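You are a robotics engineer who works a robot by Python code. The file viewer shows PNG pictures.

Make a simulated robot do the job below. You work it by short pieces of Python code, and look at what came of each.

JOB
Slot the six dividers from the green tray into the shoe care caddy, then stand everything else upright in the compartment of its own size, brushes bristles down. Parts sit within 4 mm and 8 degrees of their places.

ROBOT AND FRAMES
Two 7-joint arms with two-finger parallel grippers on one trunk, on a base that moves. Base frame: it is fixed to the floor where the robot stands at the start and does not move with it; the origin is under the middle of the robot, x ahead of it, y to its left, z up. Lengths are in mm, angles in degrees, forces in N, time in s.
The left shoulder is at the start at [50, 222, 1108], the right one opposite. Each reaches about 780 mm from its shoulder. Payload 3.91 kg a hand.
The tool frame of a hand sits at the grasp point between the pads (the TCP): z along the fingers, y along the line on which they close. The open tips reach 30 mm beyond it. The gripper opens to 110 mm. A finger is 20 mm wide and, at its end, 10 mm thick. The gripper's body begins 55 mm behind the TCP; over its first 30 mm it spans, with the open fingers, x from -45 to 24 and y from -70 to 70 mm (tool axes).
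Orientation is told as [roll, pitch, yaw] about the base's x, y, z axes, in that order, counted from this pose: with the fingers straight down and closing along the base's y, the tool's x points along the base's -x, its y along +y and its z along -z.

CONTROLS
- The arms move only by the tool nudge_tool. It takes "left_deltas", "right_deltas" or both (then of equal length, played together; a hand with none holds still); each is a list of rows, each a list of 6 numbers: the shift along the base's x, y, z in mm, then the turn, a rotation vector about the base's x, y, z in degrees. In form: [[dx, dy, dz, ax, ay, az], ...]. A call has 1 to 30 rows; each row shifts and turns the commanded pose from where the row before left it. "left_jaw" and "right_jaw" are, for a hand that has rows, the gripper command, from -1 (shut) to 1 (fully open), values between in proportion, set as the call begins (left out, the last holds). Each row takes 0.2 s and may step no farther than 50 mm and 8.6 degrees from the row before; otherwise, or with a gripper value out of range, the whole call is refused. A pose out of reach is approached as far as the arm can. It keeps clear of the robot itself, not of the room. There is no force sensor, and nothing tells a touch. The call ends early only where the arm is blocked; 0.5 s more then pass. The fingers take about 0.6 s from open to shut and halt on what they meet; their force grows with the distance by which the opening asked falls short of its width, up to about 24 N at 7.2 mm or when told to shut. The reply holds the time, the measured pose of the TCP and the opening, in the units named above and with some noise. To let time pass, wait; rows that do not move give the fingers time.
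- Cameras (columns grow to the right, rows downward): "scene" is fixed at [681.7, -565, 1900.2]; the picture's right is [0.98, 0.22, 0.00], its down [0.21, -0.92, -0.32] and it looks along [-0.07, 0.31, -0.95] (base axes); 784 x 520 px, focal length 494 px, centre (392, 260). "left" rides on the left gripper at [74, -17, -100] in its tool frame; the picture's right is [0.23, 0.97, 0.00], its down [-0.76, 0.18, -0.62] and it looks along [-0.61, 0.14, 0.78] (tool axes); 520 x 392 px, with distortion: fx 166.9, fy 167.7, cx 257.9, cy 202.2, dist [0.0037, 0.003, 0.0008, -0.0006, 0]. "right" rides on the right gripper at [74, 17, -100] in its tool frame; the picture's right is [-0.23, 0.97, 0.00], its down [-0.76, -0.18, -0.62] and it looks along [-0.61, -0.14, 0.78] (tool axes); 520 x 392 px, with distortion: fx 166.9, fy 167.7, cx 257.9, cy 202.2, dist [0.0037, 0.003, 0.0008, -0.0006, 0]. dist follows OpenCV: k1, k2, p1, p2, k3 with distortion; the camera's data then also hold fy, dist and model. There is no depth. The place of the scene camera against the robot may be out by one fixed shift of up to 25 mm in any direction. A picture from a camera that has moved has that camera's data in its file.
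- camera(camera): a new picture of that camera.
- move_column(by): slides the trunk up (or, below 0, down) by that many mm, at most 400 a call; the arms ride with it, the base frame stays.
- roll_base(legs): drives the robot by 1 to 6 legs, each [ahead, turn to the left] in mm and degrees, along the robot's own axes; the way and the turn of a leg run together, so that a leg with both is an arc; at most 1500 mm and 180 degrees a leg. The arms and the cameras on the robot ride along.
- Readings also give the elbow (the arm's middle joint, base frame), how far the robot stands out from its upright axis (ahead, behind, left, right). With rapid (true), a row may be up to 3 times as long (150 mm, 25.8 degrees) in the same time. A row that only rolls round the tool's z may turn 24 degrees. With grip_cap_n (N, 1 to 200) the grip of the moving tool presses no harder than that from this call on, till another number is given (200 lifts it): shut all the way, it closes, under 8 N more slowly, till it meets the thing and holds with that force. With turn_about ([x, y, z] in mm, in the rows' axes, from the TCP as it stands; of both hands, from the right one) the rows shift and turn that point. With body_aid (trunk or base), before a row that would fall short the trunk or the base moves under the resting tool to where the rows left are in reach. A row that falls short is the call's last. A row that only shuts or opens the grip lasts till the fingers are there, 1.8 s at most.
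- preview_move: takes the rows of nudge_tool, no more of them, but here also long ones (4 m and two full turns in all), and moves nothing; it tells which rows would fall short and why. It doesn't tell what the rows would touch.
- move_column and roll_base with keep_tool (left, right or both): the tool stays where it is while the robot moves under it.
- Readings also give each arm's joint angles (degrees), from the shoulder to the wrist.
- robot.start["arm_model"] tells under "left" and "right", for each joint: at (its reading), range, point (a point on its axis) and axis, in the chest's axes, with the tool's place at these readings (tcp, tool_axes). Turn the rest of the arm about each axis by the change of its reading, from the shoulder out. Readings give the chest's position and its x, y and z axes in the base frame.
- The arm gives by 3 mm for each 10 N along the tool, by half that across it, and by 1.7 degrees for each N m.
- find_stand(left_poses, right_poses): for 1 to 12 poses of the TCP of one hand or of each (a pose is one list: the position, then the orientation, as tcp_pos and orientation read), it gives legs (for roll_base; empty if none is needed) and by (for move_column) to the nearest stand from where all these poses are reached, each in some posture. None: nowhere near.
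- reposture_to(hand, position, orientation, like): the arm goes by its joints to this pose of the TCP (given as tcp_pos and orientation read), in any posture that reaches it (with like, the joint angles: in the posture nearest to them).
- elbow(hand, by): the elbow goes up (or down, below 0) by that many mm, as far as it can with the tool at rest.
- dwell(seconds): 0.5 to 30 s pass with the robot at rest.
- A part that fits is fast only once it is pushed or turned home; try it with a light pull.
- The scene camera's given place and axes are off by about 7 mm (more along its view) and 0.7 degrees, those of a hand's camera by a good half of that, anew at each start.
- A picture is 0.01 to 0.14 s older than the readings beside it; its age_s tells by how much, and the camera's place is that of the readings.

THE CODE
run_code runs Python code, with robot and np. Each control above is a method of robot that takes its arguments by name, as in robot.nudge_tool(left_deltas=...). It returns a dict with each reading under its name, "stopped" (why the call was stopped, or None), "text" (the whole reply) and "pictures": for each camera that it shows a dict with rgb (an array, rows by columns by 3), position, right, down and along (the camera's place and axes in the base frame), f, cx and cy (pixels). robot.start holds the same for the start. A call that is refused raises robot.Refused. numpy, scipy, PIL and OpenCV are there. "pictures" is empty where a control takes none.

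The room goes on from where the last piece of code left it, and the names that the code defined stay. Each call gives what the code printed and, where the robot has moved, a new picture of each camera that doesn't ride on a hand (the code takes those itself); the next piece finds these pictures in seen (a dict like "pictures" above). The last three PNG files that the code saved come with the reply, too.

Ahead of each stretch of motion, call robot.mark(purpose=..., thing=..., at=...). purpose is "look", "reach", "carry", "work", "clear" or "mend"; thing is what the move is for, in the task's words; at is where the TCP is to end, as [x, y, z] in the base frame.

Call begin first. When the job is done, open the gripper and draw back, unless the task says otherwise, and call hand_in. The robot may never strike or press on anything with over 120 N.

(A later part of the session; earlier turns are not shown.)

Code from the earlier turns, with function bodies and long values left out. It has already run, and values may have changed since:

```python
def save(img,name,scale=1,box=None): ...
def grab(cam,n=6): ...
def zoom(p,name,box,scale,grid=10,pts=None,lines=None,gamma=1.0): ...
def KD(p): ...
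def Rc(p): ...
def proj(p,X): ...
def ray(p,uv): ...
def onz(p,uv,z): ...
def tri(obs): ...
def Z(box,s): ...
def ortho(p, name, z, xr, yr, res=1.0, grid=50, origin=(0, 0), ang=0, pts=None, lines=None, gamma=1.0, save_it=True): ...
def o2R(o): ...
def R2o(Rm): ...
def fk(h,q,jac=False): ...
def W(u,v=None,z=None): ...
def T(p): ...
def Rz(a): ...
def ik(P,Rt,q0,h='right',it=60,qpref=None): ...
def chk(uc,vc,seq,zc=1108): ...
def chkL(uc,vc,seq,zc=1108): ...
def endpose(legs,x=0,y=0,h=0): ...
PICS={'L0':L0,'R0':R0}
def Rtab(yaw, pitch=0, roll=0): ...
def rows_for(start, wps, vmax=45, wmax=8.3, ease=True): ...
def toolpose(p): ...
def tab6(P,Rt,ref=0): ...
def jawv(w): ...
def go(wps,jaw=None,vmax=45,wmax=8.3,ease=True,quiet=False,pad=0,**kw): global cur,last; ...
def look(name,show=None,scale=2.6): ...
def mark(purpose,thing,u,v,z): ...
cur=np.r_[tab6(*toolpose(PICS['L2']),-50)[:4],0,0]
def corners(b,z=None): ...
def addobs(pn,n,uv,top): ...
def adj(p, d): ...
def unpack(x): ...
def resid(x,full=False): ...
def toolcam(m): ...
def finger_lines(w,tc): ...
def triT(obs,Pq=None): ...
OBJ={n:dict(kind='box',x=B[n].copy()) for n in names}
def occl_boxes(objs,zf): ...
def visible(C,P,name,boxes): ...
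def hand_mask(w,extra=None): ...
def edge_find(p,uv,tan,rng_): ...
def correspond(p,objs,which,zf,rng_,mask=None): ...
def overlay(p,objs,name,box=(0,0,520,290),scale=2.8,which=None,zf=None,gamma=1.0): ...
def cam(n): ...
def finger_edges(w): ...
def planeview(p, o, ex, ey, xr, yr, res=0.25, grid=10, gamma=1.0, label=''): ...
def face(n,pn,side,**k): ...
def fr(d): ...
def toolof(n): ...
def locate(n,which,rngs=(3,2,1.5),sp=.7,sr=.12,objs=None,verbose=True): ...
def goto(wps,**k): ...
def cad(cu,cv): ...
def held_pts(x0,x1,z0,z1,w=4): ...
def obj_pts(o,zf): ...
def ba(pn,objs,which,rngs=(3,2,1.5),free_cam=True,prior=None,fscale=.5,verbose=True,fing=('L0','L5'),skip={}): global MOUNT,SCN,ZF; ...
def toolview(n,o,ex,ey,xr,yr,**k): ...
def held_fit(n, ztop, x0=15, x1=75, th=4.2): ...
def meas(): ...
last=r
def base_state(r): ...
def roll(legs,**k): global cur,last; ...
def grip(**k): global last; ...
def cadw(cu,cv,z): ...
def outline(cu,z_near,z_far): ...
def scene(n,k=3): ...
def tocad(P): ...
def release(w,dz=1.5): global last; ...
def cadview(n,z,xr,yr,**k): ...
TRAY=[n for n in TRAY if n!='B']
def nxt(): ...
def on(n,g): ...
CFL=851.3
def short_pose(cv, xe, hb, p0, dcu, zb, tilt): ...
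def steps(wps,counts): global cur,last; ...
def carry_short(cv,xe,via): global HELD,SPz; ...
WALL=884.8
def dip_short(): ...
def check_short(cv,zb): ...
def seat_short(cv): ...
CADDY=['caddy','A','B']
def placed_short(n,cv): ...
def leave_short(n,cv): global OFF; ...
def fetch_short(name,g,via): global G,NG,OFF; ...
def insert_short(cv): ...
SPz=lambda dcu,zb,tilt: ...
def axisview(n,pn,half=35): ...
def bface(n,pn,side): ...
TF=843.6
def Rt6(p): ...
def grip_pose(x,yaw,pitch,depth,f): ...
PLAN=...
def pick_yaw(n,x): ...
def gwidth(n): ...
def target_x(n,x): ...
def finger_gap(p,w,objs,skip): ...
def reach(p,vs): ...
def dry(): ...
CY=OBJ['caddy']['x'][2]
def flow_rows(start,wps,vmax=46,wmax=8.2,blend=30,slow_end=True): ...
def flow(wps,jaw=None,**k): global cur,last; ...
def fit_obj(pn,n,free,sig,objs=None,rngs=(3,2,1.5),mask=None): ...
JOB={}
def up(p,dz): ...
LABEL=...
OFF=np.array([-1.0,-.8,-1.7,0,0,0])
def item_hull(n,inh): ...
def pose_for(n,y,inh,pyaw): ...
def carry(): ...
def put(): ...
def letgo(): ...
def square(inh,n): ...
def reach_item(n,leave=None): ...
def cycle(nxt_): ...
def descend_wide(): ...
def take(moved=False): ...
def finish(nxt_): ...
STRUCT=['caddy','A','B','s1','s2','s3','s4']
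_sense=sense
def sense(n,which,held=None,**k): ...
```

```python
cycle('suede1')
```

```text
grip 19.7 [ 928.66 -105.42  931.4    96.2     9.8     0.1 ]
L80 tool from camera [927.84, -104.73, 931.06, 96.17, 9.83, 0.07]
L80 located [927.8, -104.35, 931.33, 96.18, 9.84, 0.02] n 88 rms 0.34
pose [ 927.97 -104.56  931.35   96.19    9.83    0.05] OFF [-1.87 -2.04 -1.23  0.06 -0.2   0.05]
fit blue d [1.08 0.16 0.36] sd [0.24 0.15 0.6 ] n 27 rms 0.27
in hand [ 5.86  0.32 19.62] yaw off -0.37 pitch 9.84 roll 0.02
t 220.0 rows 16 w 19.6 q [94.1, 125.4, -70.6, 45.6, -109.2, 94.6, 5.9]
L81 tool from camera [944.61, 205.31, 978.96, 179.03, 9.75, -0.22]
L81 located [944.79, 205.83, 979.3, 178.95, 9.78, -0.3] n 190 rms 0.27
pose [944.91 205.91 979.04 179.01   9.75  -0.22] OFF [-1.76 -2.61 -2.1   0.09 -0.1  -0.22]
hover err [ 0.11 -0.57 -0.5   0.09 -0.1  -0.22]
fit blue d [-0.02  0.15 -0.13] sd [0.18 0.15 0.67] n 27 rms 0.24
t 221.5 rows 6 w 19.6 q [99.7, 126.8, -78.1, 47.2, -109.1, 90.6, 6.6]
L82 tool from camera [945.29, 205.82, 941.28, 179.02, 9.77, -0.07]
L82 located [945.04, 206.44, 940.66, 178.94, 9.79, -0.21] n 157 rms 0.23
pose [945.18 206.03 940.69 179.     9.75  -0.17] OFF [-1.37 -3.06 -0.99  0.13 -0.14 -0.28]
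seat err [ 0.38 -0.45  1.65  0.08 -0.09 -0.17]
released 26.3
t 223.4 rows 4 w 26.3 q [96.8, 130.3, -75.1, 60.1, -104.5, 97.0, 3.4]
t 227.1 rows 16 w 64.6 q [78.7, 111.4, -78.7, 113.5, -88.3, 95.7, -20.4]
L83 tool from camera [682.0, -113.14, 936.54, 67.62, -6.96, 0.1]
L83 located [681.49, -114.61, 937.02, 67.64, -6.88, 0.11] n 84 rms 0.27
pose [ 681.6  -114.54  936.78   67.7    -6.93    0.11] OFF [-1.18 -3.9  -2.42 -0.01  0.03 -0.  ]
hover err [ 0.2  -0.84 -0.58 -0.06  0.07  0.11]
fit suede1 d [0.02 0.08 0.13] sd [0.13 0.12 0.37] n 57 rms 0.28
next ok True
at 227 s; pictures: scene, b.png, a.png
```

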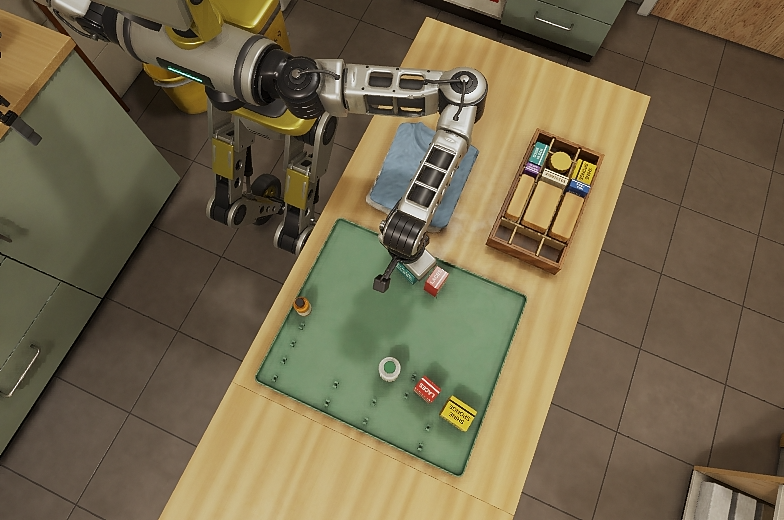

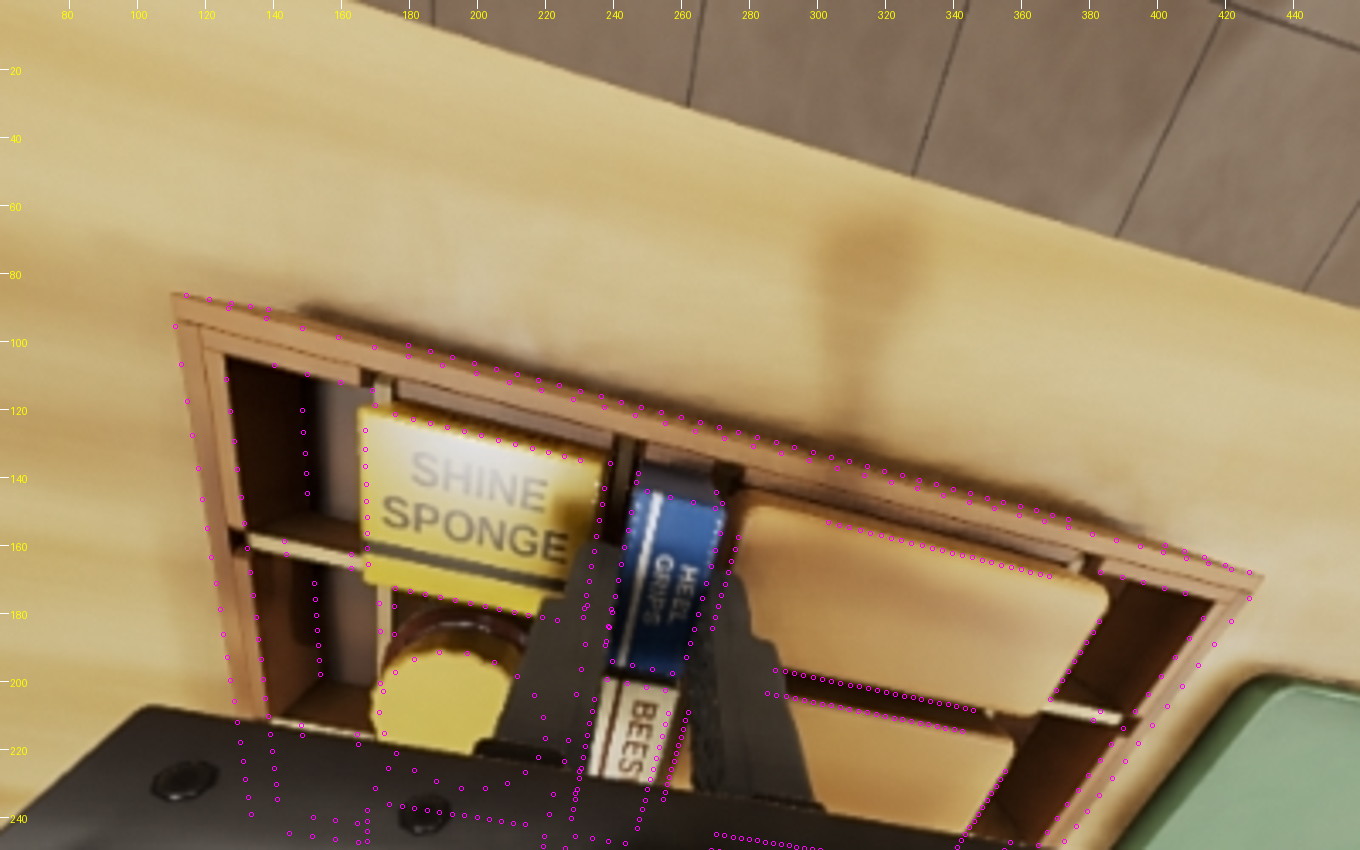

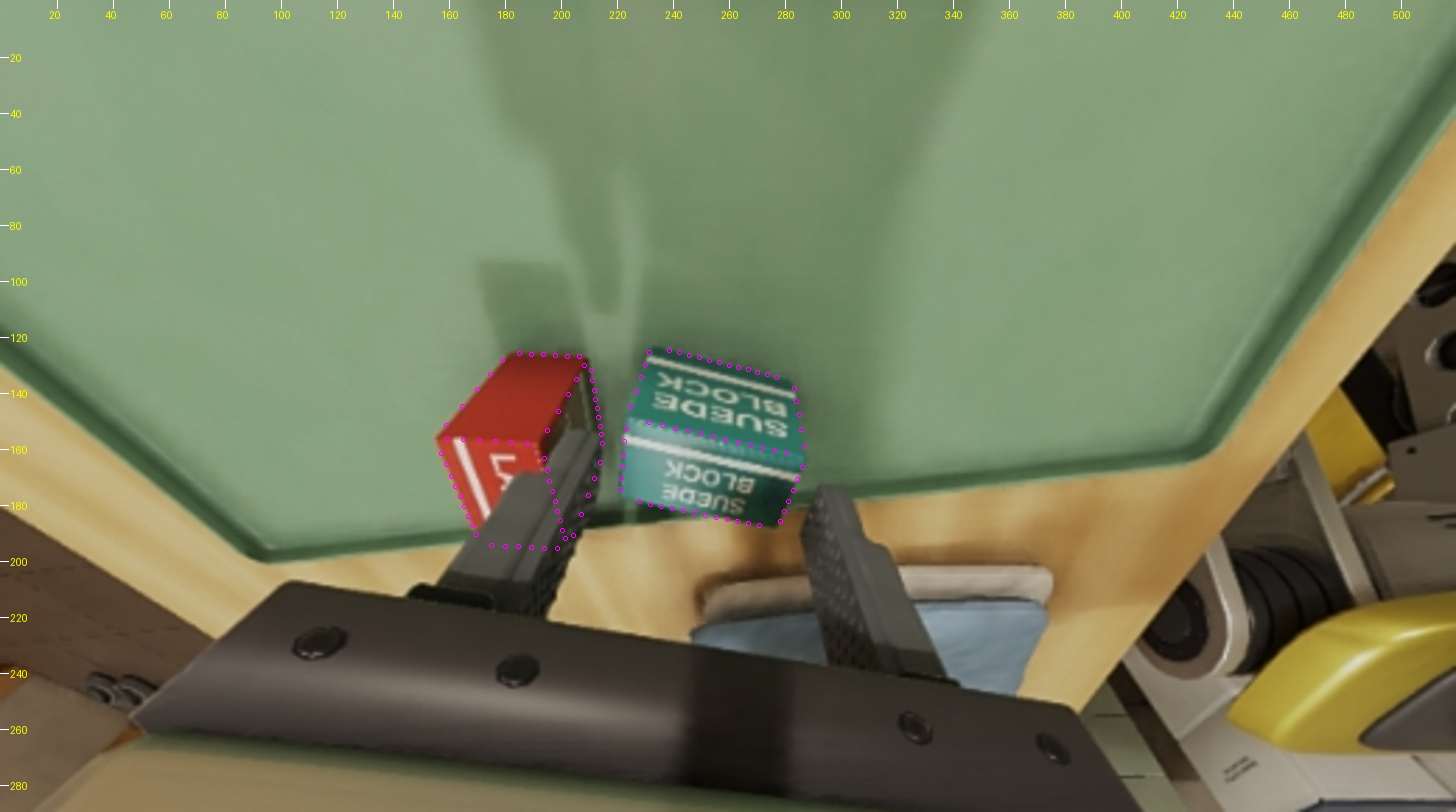

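```python
import inspect
dry()
n='suede1';P=PLAN[n];x=OBJ[n]['x'];a=grip_pose(x,pick_yaw(n,x),P['pitch'],P['depth'],P['f'])
for dz in [23,15,10,5,0]:
    print(dz, finger_gap(up(a,dz),64.6,{k:OBJ[k] for k in TRAY},n))
print(a, cur+OFF)
```

```text
suede1  w 56.2 yaw   68->  89 pick gap (6.0, 'laces1')    d 352 | place gap (6.2, 'caddy')     d 561, up 568
laces1  w 30.4 yaw   79-> 179 pick gap (99, '')           d 397 | place gap (1.2, 'shine1')    d 567, up 575
bottO   w 17.3 yaw  120-> 134 pick gap (99, '')           d 365 | place gap (1.5, 'suede2')    d 528, up 538
shine2  w 56.7 yaw   81->  89 pick gap (6.5, 'laces2')    d 566 | place gap (3.5, 'caddy')     d 538, up 545
laces2  w 30.7 yaw  164->  89 pick gap (51.3, 'bottW')    d 492 | place gap (1.4, 'shine2')    d 490, up 500
bottW   w 23.4 yaw  170-> 179 pick gap (99, '')           d 381 | place gap (9.6, 'brM')       d 557, up 567
23 (6.7, 'laces1')
15 (6.3, 'laces1')
10 (6.3, 'laces1')
5 (6.3, 'laces1')
0 (6.3, 'laces1')
[ 681.43 -113.63  914.35   67.89   -7.      0.  ] [ 681.6  -114.54  936.78   67.7    -6.93    0.11]
at 227 s; pictures: none, as the robot has not moved
```

```python
cycle('laces1')
```

```text
grip 55.9 [ 681.25 -112.87  915.1    67.9    -7.      0.2 ]
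L84 tool from camera [678.94, -112.87, 913.8, 67.68, -6.94, 0.06]
L84 located [680.15, -113.21, 915.4, 67.63, -6.99, -0.04] n 25 rms 0.27
pose [ 680.37 -113.14  915.34   67.74   -6.99    0.06] OFF [-2.24 -3.42 -1.02 -0.16  0.02  0.06]
fit suede1 d [-1.1   0.37 -0.28] sd [0.26 0.14 0.38] n 42 rms 0.27
in hand [-3.6  -0.15 17.39] yaw off 0.02 pitch -6.99 roll -0.04
t 232.7 rows 16 w 55.9 q [78.7, 132.5, -89.4, 41.0, -86.2, 90.0, -93.2]
L85 tool from camera [900.13, 300.19, 963.44, 88.6, -7.17, -0.25]
L85 located [899.06, 298.83, 963.23, 88.66, -7.06, -0.2] n 46 rms 0.24
pose [899.21 298.93 963.27  88.63  -7.08  -0.2 ] OFF [-1.54 -2.97 -1.93 -0.28 -0.09 -0.2 ]
hover err [ 0.7   0.45 -0.33 -0.28 -0.09 -0.2 ]
fit suede1 d [ 0.32 -0.67  0.47] sd [0.21 0.26 0.37] n 41 rms 0.23
t 234.3 rows 6 w 55.9 q [84.1, 132.8, -94.0, 42.7, -88.2, 86.9, -91.5]
L86 tool from camera [898.06, 300.49, 922.13, 89.18, -7.02, -0.23]
L86 located [897.87, 298.96, 922.72, 89.17, -6.95, -0.22] n 20 rms 0.18
pose [898.11 298.72 922.66  89.14  -7.01  -0.25] OFF [-1.93 -2.73 -1.41  0.08 -0.07 -0.35]
seat err [-0.39  0.24 -0.44  0.23 -0.03 -0.25]
released 63.0
t 236.4 rows 4 w 63.0 q [79.0, 137.3, -85.3, 56.0, -86.5, 92.8, -83.4]
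t 239.2 rows 12 w 42.1 q [85.7, 122.9, -85.0, 102.3, -79.3, 78.4, -32.9]
L87 tool from camera [750.56, -100.07, 944.25, 78.81, 14.92, 0.06]
L87 located [750.63, -100.3, 944.48, 78.84, 14.91, 0.03] n 47 rms 0.28
pose [ 750.54 -100.24  944.45   78.82   14.9     0.06] OFF [-2.46 -2.6  -1.9   0.16 -0.14 -0.04]
hover err [-0.53  0.13 -0.13  0.3  -0.1   0.06]
fit laces1 d [-0.01  0.   -0.46] sd [0.1  0.13 0.38] n 46 rms 0.24
next ok True
at 239 s; pictures: scene, b.png, a.png
```

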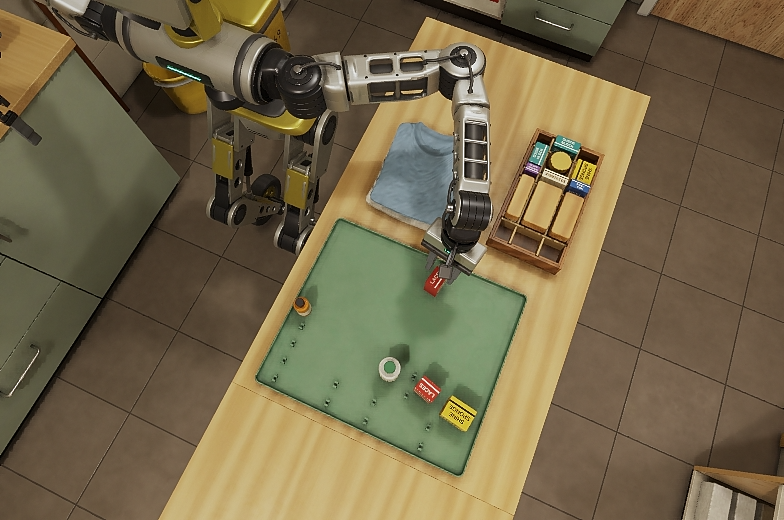

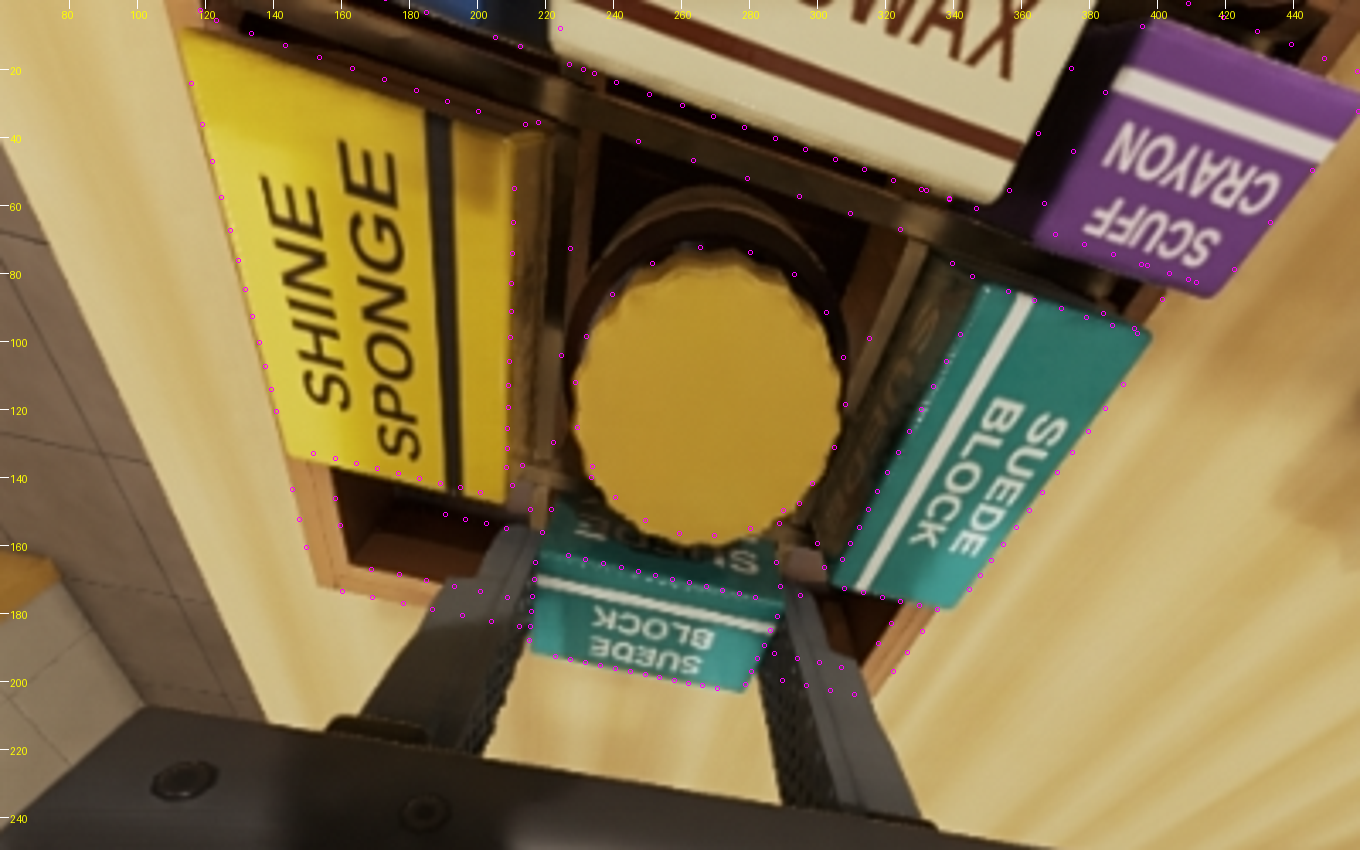

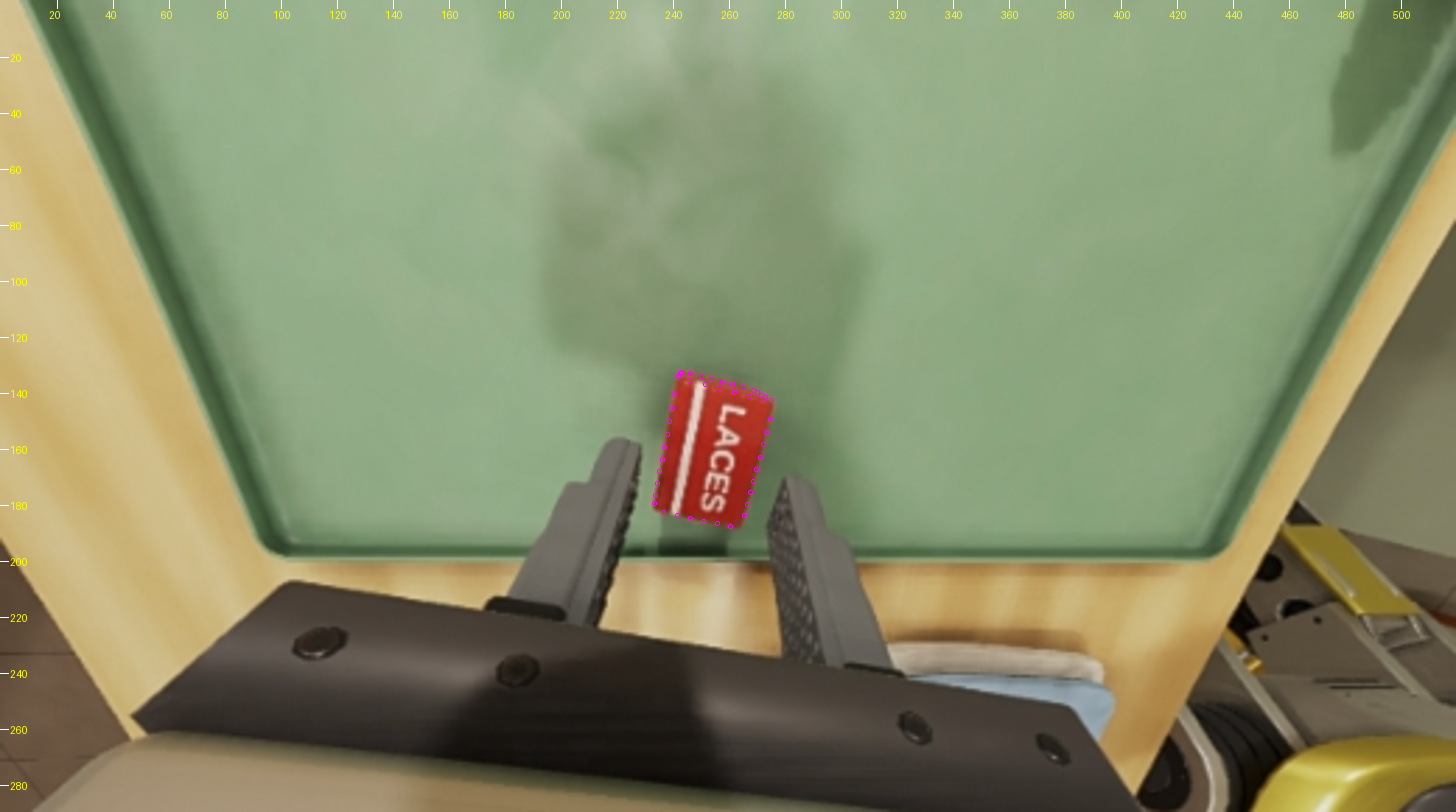

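```python
n='laces1';P=PLAN[n];x=OBJ[n]['x'];a=grip_pose(x,pick_yaw(n,x),P['pitch'],P['depth'],P['f']);y=target_x(n,x);b=grip_pose(y,P['py']+CY,P['pitch'],P['depth'],P['f'])
wps=[w-OFF for w in [up(a,92),up(b,92-(CFL-TF)),up(b,40),b]]
rows=flow_rows(cur,wps,blend=24);print(len(rows));print(robot.preview_move(left_deltas=rows[:30])['text'])
print({k:round(OBJ[k]['x'][5],1) for k in CADDY if len(OBJ[k]['x'])>5})
```

```text
18
every row is in reach
{'caddy': np.float64(884.8), 'A': np.float64(881.2), 'B': np.float64(881.0), 's4': np.float64(880.8), 's3': np.float64(880.8), 's2': np.float64(880.8), 's1': np.float64(880.8), 'shine1': np.float64(902.0), 'jar': np.float64(907.7), 'suede2': np.float64(906.4), 'brN': np.float64(905.4), 'brM': np.float64(905.2), 'brL': np.float64(905.6), 'purple': np.float64(910.7), 'bees': np.float64(916.0), 'blue': np.float64(920.7), 'suede1': np.float64(906.3)}
at 239 s; pictures: scene
```

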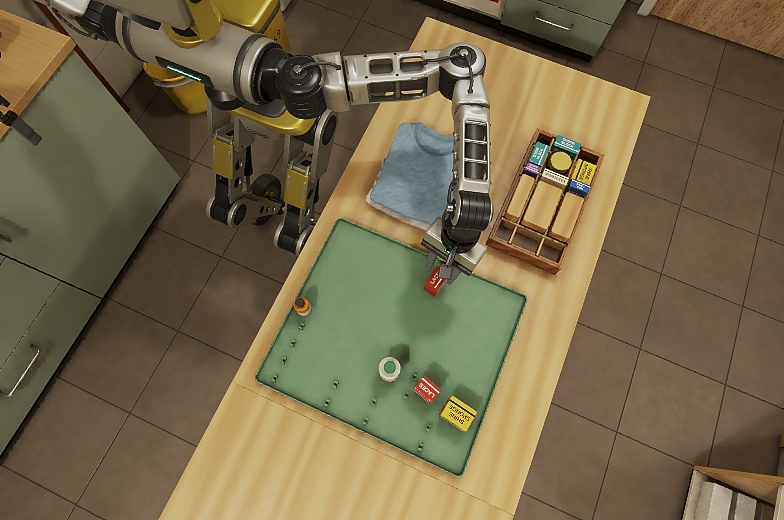

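```python
PLAN['bottO']['depth']=11
cycle('bottO')
```

```text
grip 29.4 [ 750.99 -100.04  925.1    77.9    15.      0.1 ]
L88 tool from camera [750.44, -100.67, 925.9, 77.8, 14.99, 0.08]
nothing seen
pose [ 750.55 -100.54  925.74   77.84   15.      0.09] OFF [-3.08 -2.75 -1.09 -0.15 -0.07  0.07]
fit laces1 d [-0.76 -0.04 -0.03] sd [0.21 0.15 0.53] n 28 rms 0.30
in hand [ 9.04 -0.02 22.4 ] yaw off -0.25 pitch 14.99 roll 0.08
t 244.8 rows 18 w 29.4 q [83.5, 132.5, -82.3, 35.5, -87.7, 80.3, -8.3]
L89 tool from camera [941.09, 304.75, 972.86, 178.81, 15.09, -0.14]
L89 located [941.93, 304.65, 973.42, 178.8, 15.11, -0.08] n 90 rms 0.16
pose [941.98 304.32 973.45 178.8   15.07  -0.09] OFF [-2.32 -1.79 -2.24 -0.12  0.07 -0.09]
hover err [ 0.76  0.96 -0.64 -0.12  0.07 -0.09]
fit laces1 d [0.17 0.12 0.14] sd [0.12 0.2  0.62] n 30 rms 0.32
t 246.4 rows 6 w 29.4 q [88.9, 133.2, -87.6, 37.7, -89.1, 76.7, -7.3]
L90 tool from camera [941.29, 302.36, 936.15, 178.77, 15.1, -0.13]
L90 located [941.86, 302.91, 935.82, 178.71, 15.11, -0.23] n 85 rms 0.16
pose [942.02 302.87 935.6  178.71  15.03  -0.18] OFF [-1.53 -2.29 -1.92 -0.27  0.07 -0.23]
seat err [ 0.79 -0.49  2.   -0.21  0.03 -0.18]
released 36.4
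t 248.2 rows 3 w 36.4 q [85.6, 140.6, -82.5, 56.9, -90.1, 81.8, 1.3]
t 252.1 rows 18 w 29.5 q [90.9, 74.5, -84.7, 110.1, -87.4, 95.7, 65.4]
L91 tool from camera [511.61, -278.87, 951.03, 120.18, -0.07, 0.16]
L91 located [512.64, -278.63, 950.54, 120.15, -0.03, 0.11] n 29 rms 0.28
pose [ 512.63 -278.62  950.89  120.17   -0.1     0.15] OFF [-1.73 -0.9  -2.24  0.11 -0.06  0.1 ]
hover err [-0.2   1.39 -0.32  0.17 -0.1   0.15]
fit bottO d [-0.04 -0.02] sd [0.14 0.16] n 30 rms 0.27
next ok True
at 252 s; pictures: scene, b.png, a.png
```

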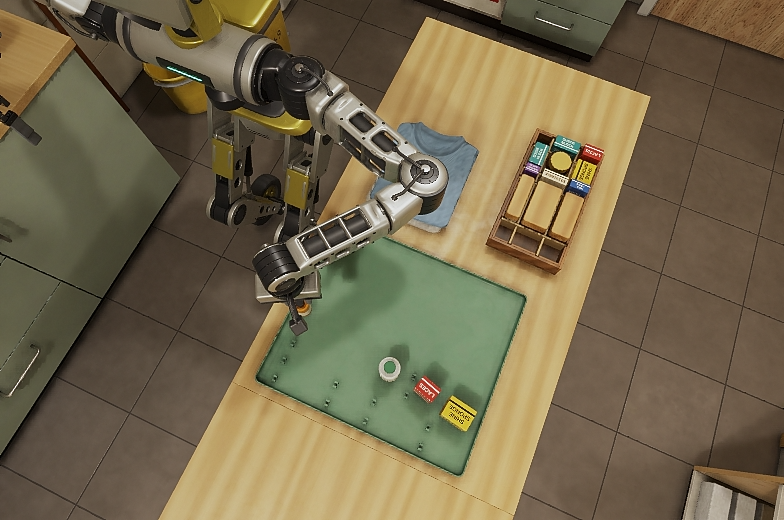

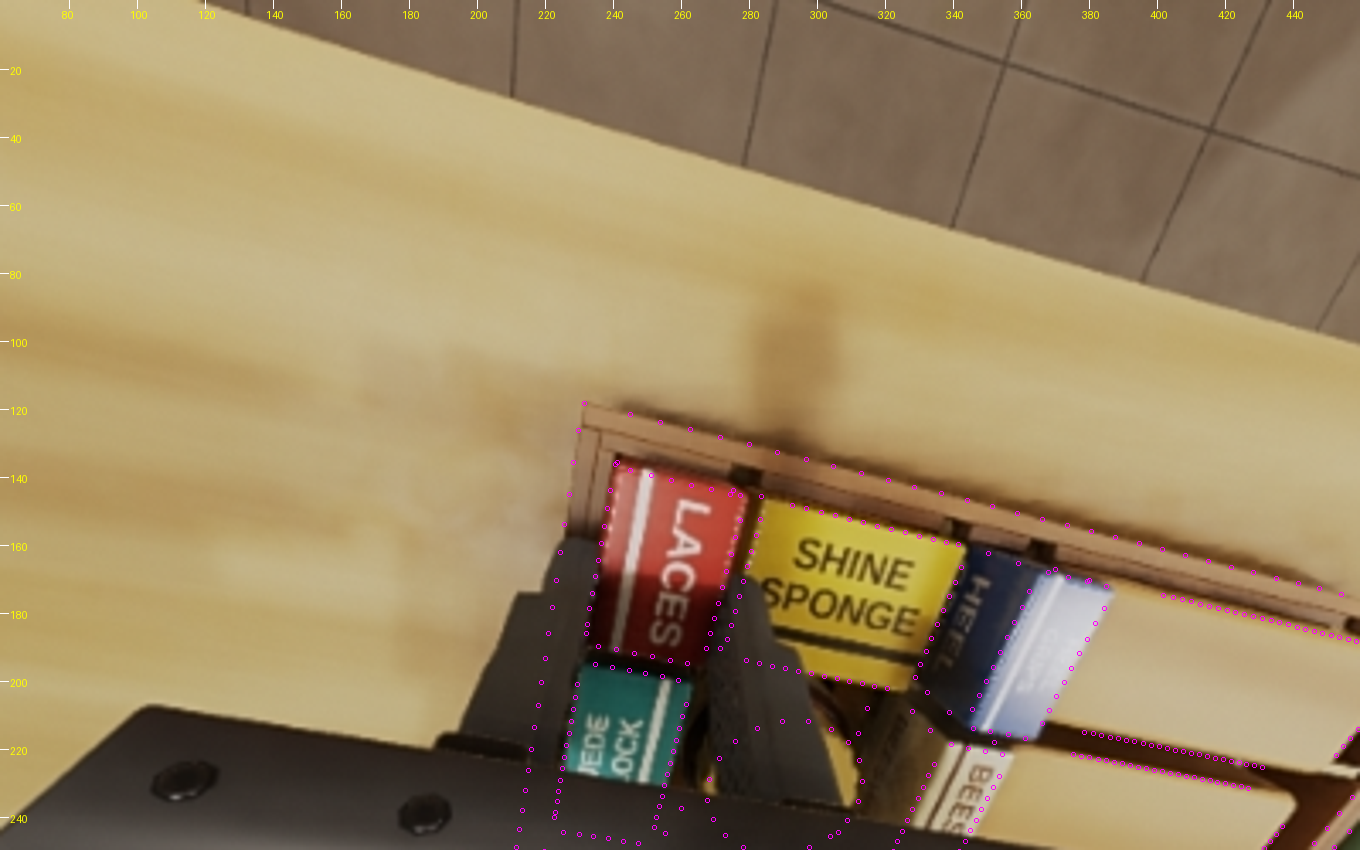

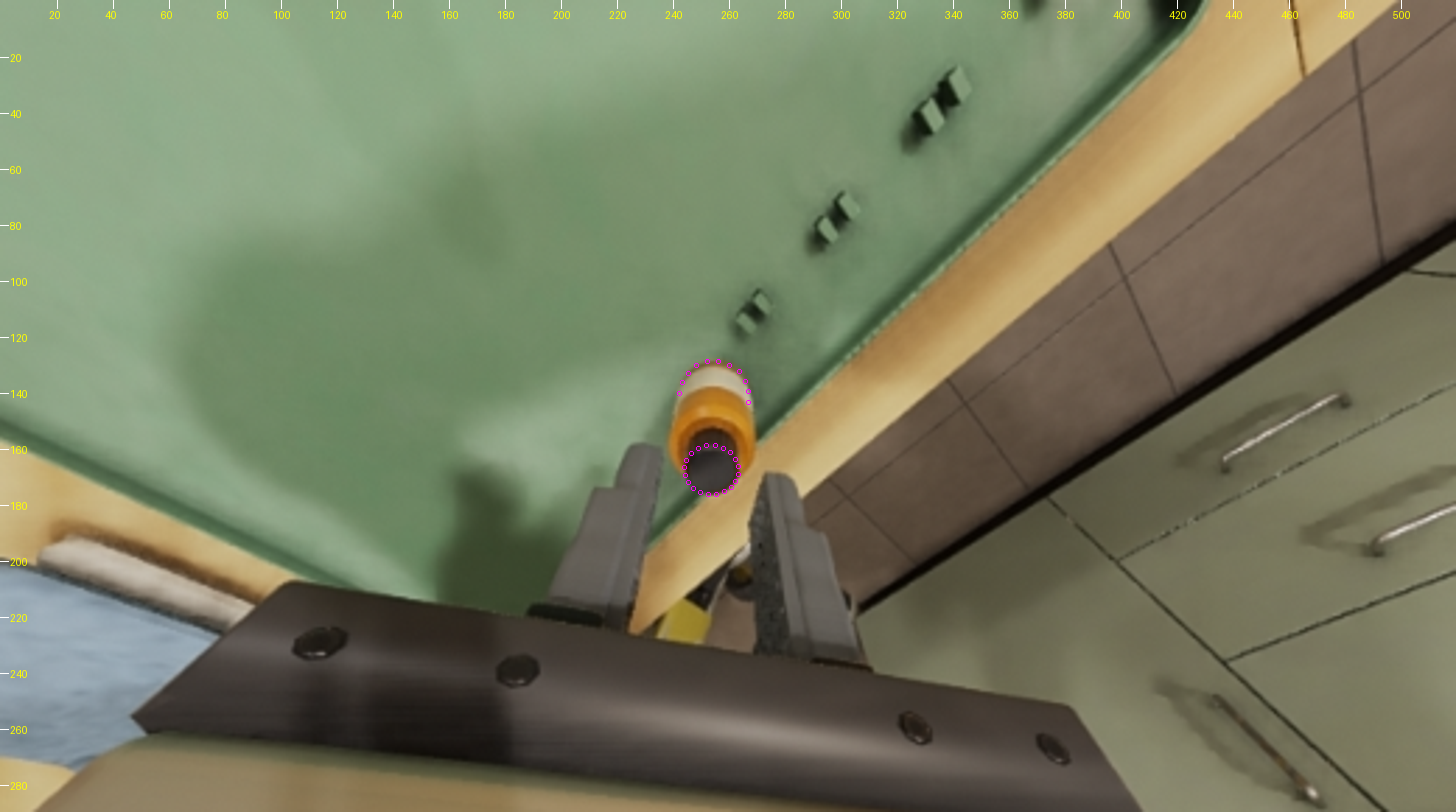

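```python
cycle(None)
```

```text
grip 16.8 [ 513.87 -279.95  931.8   119.8    -0.1    -0.1 ]
L92 tool from camera [514.07, -280.06, 931.63, 119.82, 0.01, -0.21]
nothing seen
pose [ 514.03 -280.04  931.66  119.81   -0.04   -0.17] OFF [-0.5  -0.92 -1.46 -0.13 -0.07 -0.12]
fit bottO d [0.62 0.61] sd [0.25 0.25] n 16 rms 0.33
in hand [-0.89  0.32 19.42] yaw off 0.00 pitch 0.01 roll -0.21
Traceback (most recent call last):
  File "code82", line 1, in <module>
    cycle(None)
    ~~~~~^^^^^^
  File "code68", line 5, in cycle
    if not carry(): print('CHECK hover');return
           ~~~~~^^
  File "code63", line 23, in carry
    flow([up(G,lift),up(b,lift-(CFL-TF)),h],blend=24)
    ~~~~^^^^^^^^^^^^^^^^^^^^^^^^^^^^^^^^^^^^^^^^^^^^^
  File "code62", line 20, in flow
    if 'every row' not in pv: raise RuntimeError(pv)
                              ^^^^^^^^^^^^^^^^^^^^^^
RuntimeError: left hand would fall short: row 13, 14, 15, 16, 17, 18, 20 (row 13: joint 2, 6 at its end (1 is at the shoulder); short by 9.0 mm and 0.0 degrees; another posture of the arm reaches the last pose; with body_aid the robot looks for a place from which the rows are in reach)
at 254 s; pictures: scene
```

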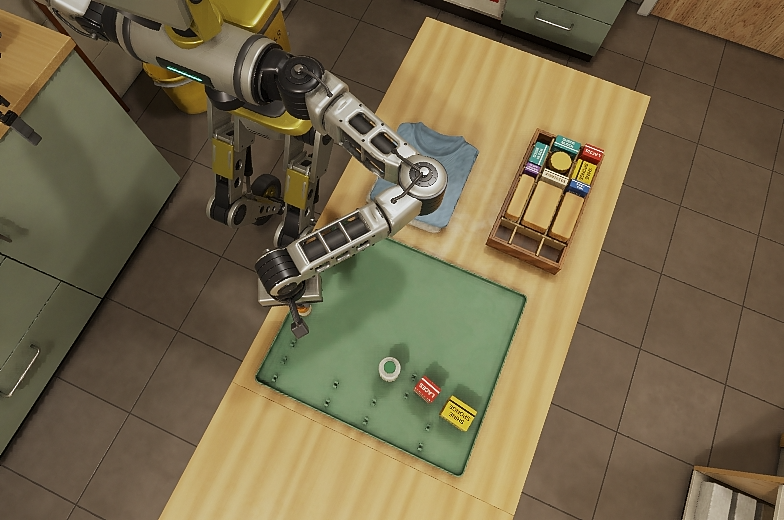

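```python
n='bottO';P=PLAN[n];b=JOB['b'];G=JOB['G'];h=up(b,WALL+7-CFL)
print(b,G,OFF,last['left_joint angles'])
print([ (j['range']) for j in robot.start['arm_model']['left']['joints']] if 'joints' in robot.start['arm_model']['left'] else robot.start['arm_model']['left'])
for via in [None,(720,0),(760,0),(790,20),(820,60),(840,100)]:
  for lift in [92,86]:
    A_=up(G,lift);B_=up(b,lift-(CFL-TF));w=[A_]
    if via:
        m=(A_+B_)/2;m[:2]=via;w.append(m)
    w+=[B_,h,b]
    rows=flow_rows(cur,[q-OFF for q in w],blend=24)
    print(via,lift,len(rows),robot.preview_move(left_deltas=rows[:30])['text'][:150])
```

```text
[848.23 304.44 939.33 133.92   0.01   0.  ] [ 514.07 -280.06  931.63  119.82    0.01   -0.21] [-0.5  -0.92 -1.6   0.    0.    0.  ] [88.4, 74.5, -85.7, 110.1, -89.5, 92.9, 65.0]
{'at': [117.04, 8.0, -84.68, 78.87, -64.88, 103.25, -104.81], 'range': [[-66.0, 170.0], [-23.0, 147.0], [-147.0, 147.0], [2.0, 144.0], [-164.0, 164.0], [-115.0, 115.0], [-172.0, 172.0]], 'point': [[50.0, 157.8, 0.0], [50.0, 222.2, 0.0], [128.8, 234.7, 40.2], [314.1, 243.9, 136.9], [354.2, 163.8, 166.3], [403.1, -20.4, 211.3], [403.1, -20.4, 156.3]], 'axis': [[0.0, -1.0, 0.0], [-0.4545, 0.0, 0.8907], [-0.8821, -0.1391, -0.4501], [0.4641, -0.0919, -0.881], [-0.2499, 0.9406, -0.2297], [0.9664, 0.2569, 0.0004], [-0.0005, 0.0004, 1.0]], 'slides': [False, False, False, False, False, False, False], 'tcp': [403.2, -20.5, 21.3], 'tool_axes': [[-1.0, -0.0013, -0.0005], [-0.0013, 1.0, -0.0004], [0.0005, -0.0004, -1.0]]}
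None 92 21 left hand would fall short: row 14, 15, 16, 17, 18, 19, 21 (row 14: joint 2, 6 at its end (1 is at the shoulder); short by 46.0 mm and 1.0 degrees; an
None 86 21 left hand would fall short: row 14, 15, 16, 17, 18, 19, 21 (row 14: joint 2, 6 at its end (1 is at the shoulder); short by 45.0 mm and 1.0 degrees; an
(720, 0) 92 21 every row is in reach
(720, 0) 86 21 every row is in reach
(760, 0) 92 22 every row is in reach
(760, 0) 86 21 every row is in reach
(790, 20) 92 22 every row is in reach
(790, 20) 86 21 every row is in reach
(820, 60) 92 22 every row is in reach
(820, 60) 86 22 every row is in reach
(840, 100) 92 22 every row is in reach
(840, 100) 86 22 every row is in reach
at 254 s; pictures: scene
```

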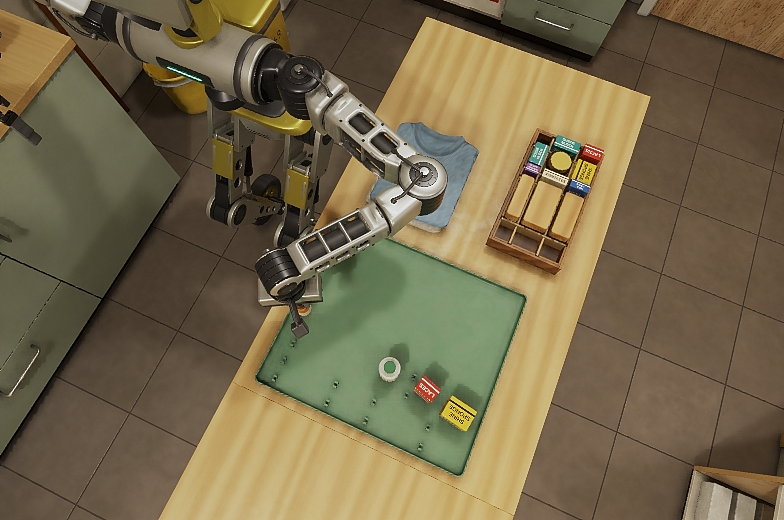

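```python
src=inspect.getsource(carry).replace("flow([up(G,lift),up(b,lift-(CFL-TF)),h],blend=24)",
"""A_=up(G,lift);B_=up(b,lift-(CFL-TF));w_=[A_]
    if 'via' in P: m_=(A_+B_)/2;m_[:2]=P['via'];w_.append(m_)
    flow(w_+[B_,h],blend=24)""")
CARRY_SRC=src
exec(src)
PLAN['bottO']['via']=(770,0);OFF[:2]=[-1.8,-2.3]
print(carry())
```

```text
t 258.1 rows 21 w 16.8 q [85.7, 145.5, -79.8, 58.1, -91.5, 98.3, -43.6]
L93 tool from camera [849.12, 305.45, 978.94, 134.06, -0.12, -0.37]
L93 located [848.28, 306.0, 979.21, 134.05, -0.21, -0.36] n 23 rms 0.26
pose [848.13 306.01 979.15 134.03  -0.2   -0.33] OFF [-1.9  -0.74 -2.28  0.11 -0.21 -0.33]
hover err [-0.1   1.56 -0.68  0.11 -0.21 -0.33]
fit bottO d [-0.11 -0.51  0.23] sd [0.32 0.29 0.65] n 17 rms 0.17
True
at 258 s; pictures: scene, a.png
```

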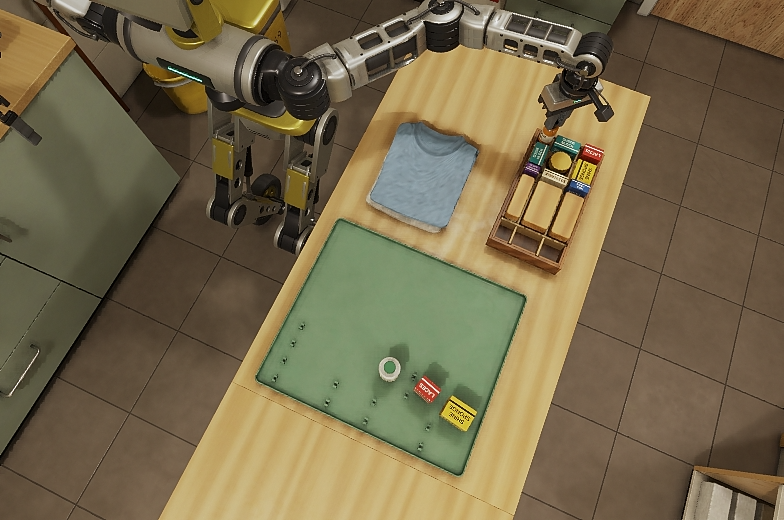

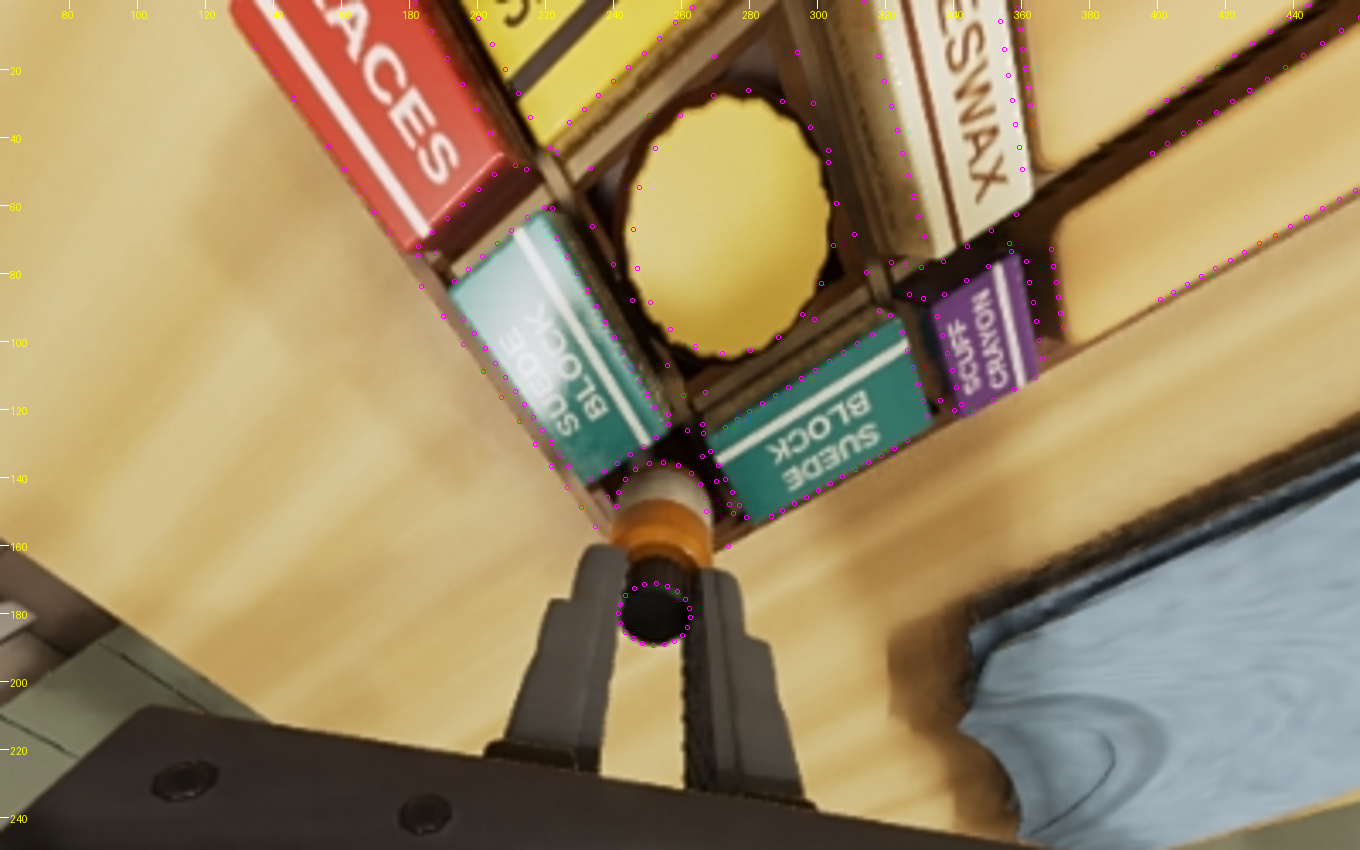

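```python
ok=put();print(ok)
if ok: letgo()
```

```text
t 259.6 rows 6 w 16.8 q [90.2, 146.2, -84.8, 60.0, -92.8, 94.2, -42.8]
L94 tool from camera [847.53, 303.25, 939.84, 134.01, 0.25, -0.11]
L94 located [848.18, 303.32, 940.27, 134.02, 0.28, -0.16] n 11 rms 0.24
pose [848.32 303.43 940.34 134.05   0.29  -0.17] OFF [-1.82 -1.75 -0.13  0.19  0.18 -0.34]
seat err [ 0.09 -1.01  1.01  0.14  0.28 -0.17]
True
released 24.8
at 260 s; pictures: scene, b.png
```

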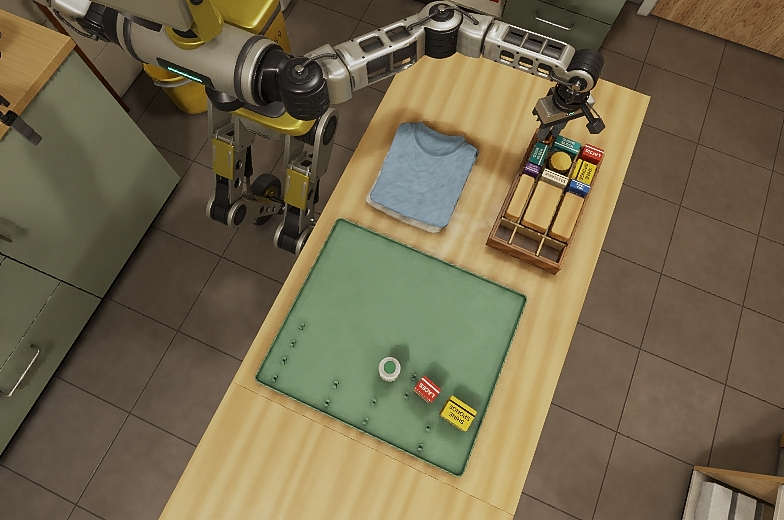

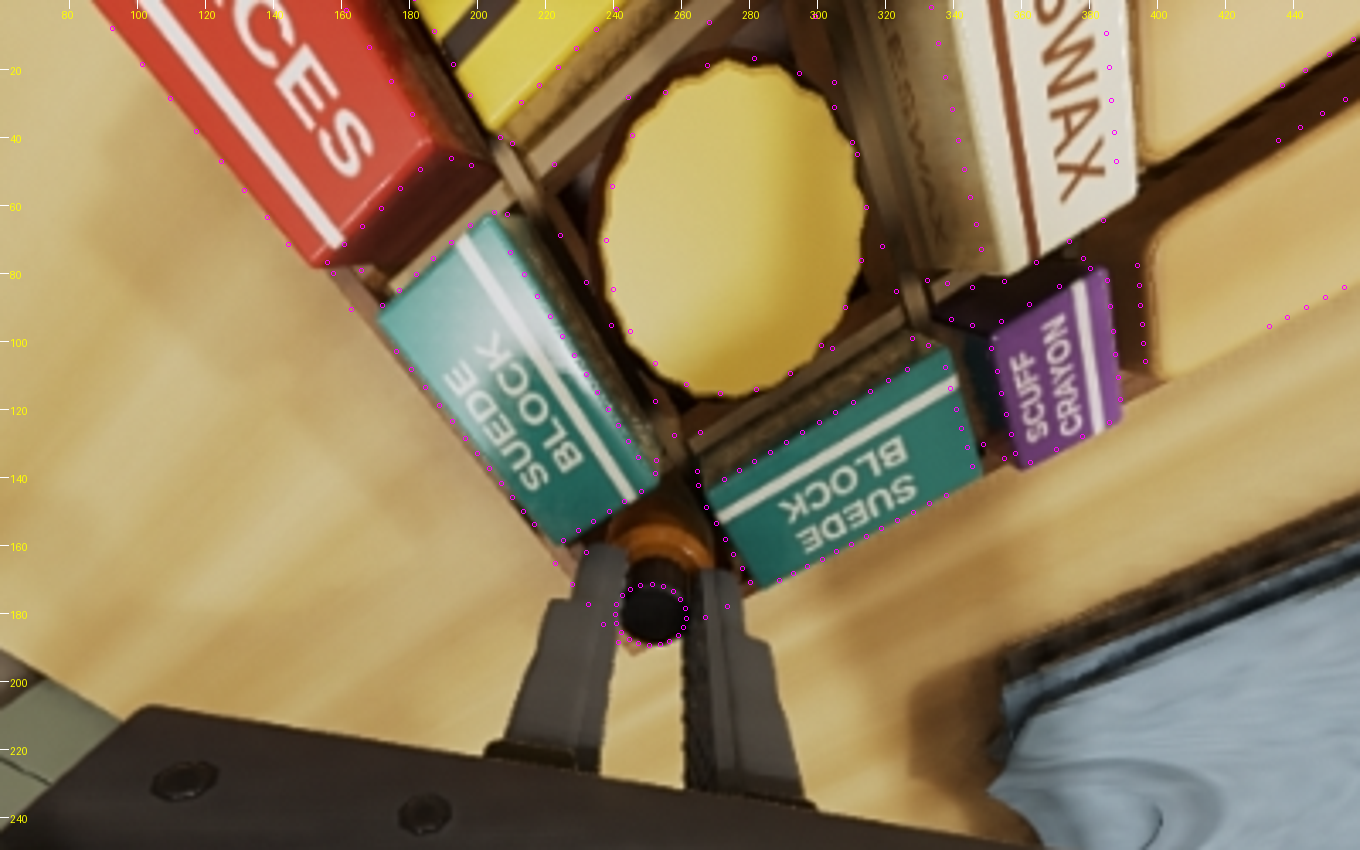

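```python
print(last['text'])
print(base_state(last), T(np.array(last['right_tcp_pos'])))
p=scene('S_pre')
zoom(p,'a.png',(0,0,400,400),3,True)
```

```text
time: 260.2
left_tcp_pos: [891.6, 131.2, 937.8]
left_orientation: [0.3, 0.1, 122.7]
left_gripper_width: 24.8
left_joint angles: [90.2, 145.8, -84.9, 59.2, -92.6, 94.5, -43.1]
left_elbow: [610.3, 182.9, 1109.4]
right_tcp_pos: [-152.1, -202.5, 1093.0]
right_orientation: [0.1, 0.0, -101.0]
right_gripper_width: 110.3
right_joint angles: [-15.5, 126.6, 36.5, 117.0, 128.6, -87.6, 43.0]
right_elbow: [-291.8, 49.7, 1282.4]
left joints allow a turn about the tool's z of: [120.0, -210.0]
trunk travel left (down, up): [-350.0, 133.0]
robot x, y, heading: [177.1, 77.5, -100.8]
stands out: [385.0, 293.0, 783.0, 528.0]
chest position: [175.6, 77.8, 1107.4]
chest axes: [[-0.1896, -0.9819, 0.0], [0.9819, -0.1896, 0.0001], [-0.0001, 0.0, 1.0]]
(array([ 156.76,  110.97, 1107.4 ]), -89.39999999999999) [-109.07 -228.57 1093.  ]
at 260 s; pictures: a.png
```

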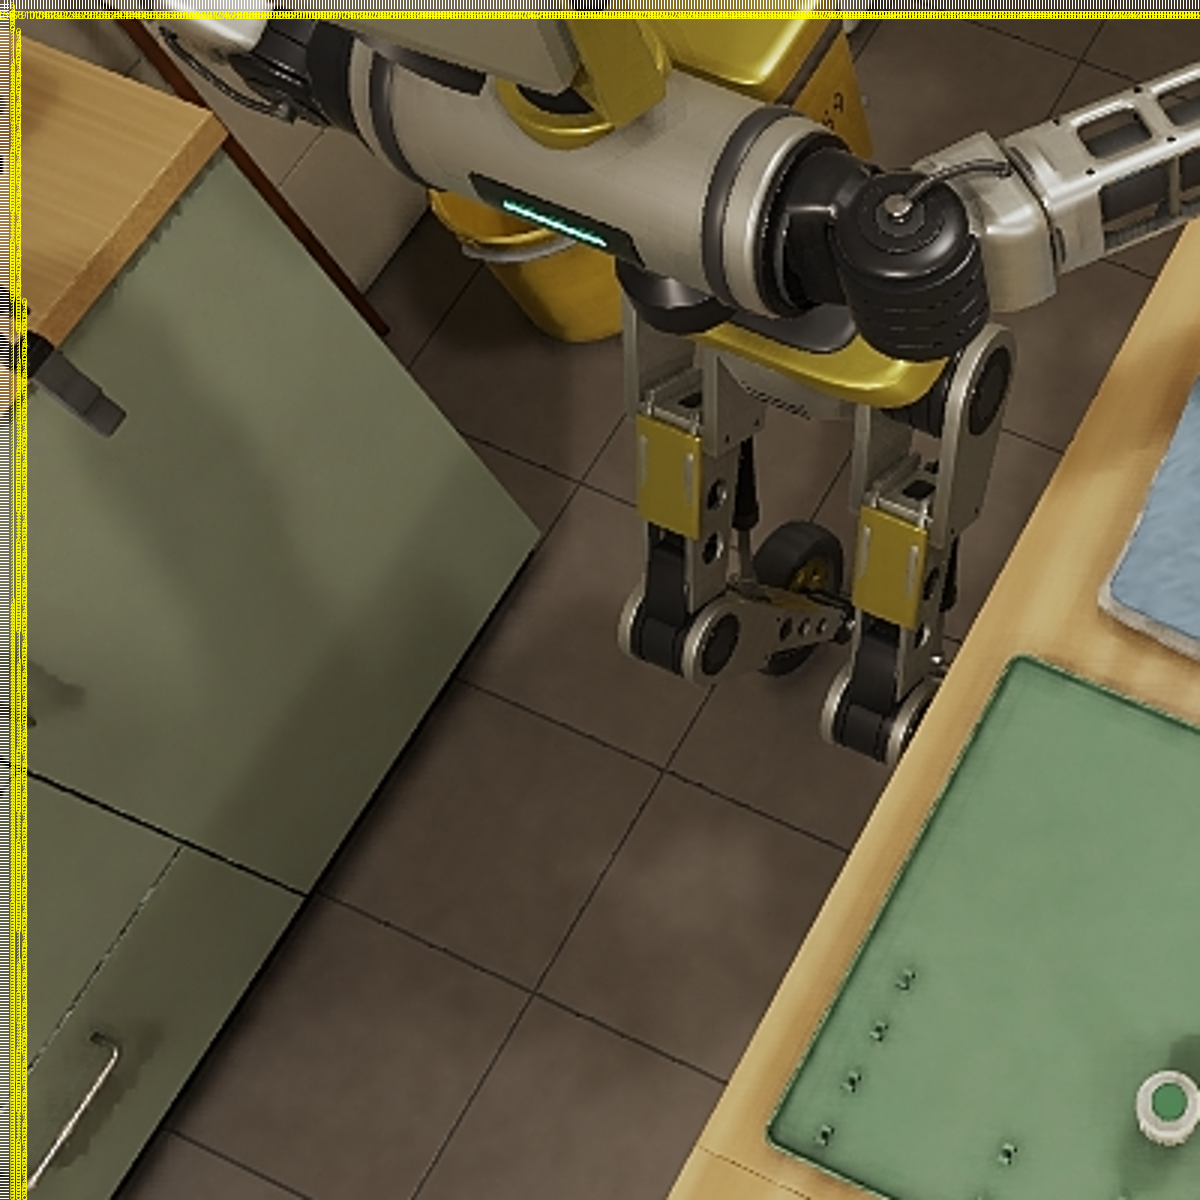

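```python
r=robot.camera(camera='right')['pictures']['right']
from PIL import Image
Image.fromarray(r['rgb']).resize((1300,980),Image.LANCZOS).save('a.png')
print(T(np.array(r['position'])), r['along'], r['down'])
p=PICS['S_pre']
print(T(onz(p,np.array([[180.,180.]]),0)[0]))
for z in (850,900,950): print(z,T(onz(p,np.array([[76.,42.]]),z)[0]))
```

```text
[ -92.44 -153.19 1194.6 ] [-0.25 -0.57 -0.78] [-0.32 -0.71  0.62]
[-468.65  121.64    0.  ]
850 [-380.72  113.67  850.  ]
900 [-325.76   87.96  900.  ]
950 [-270.79   62.24  950.  ]
at 260 s; pictures: a.png
```

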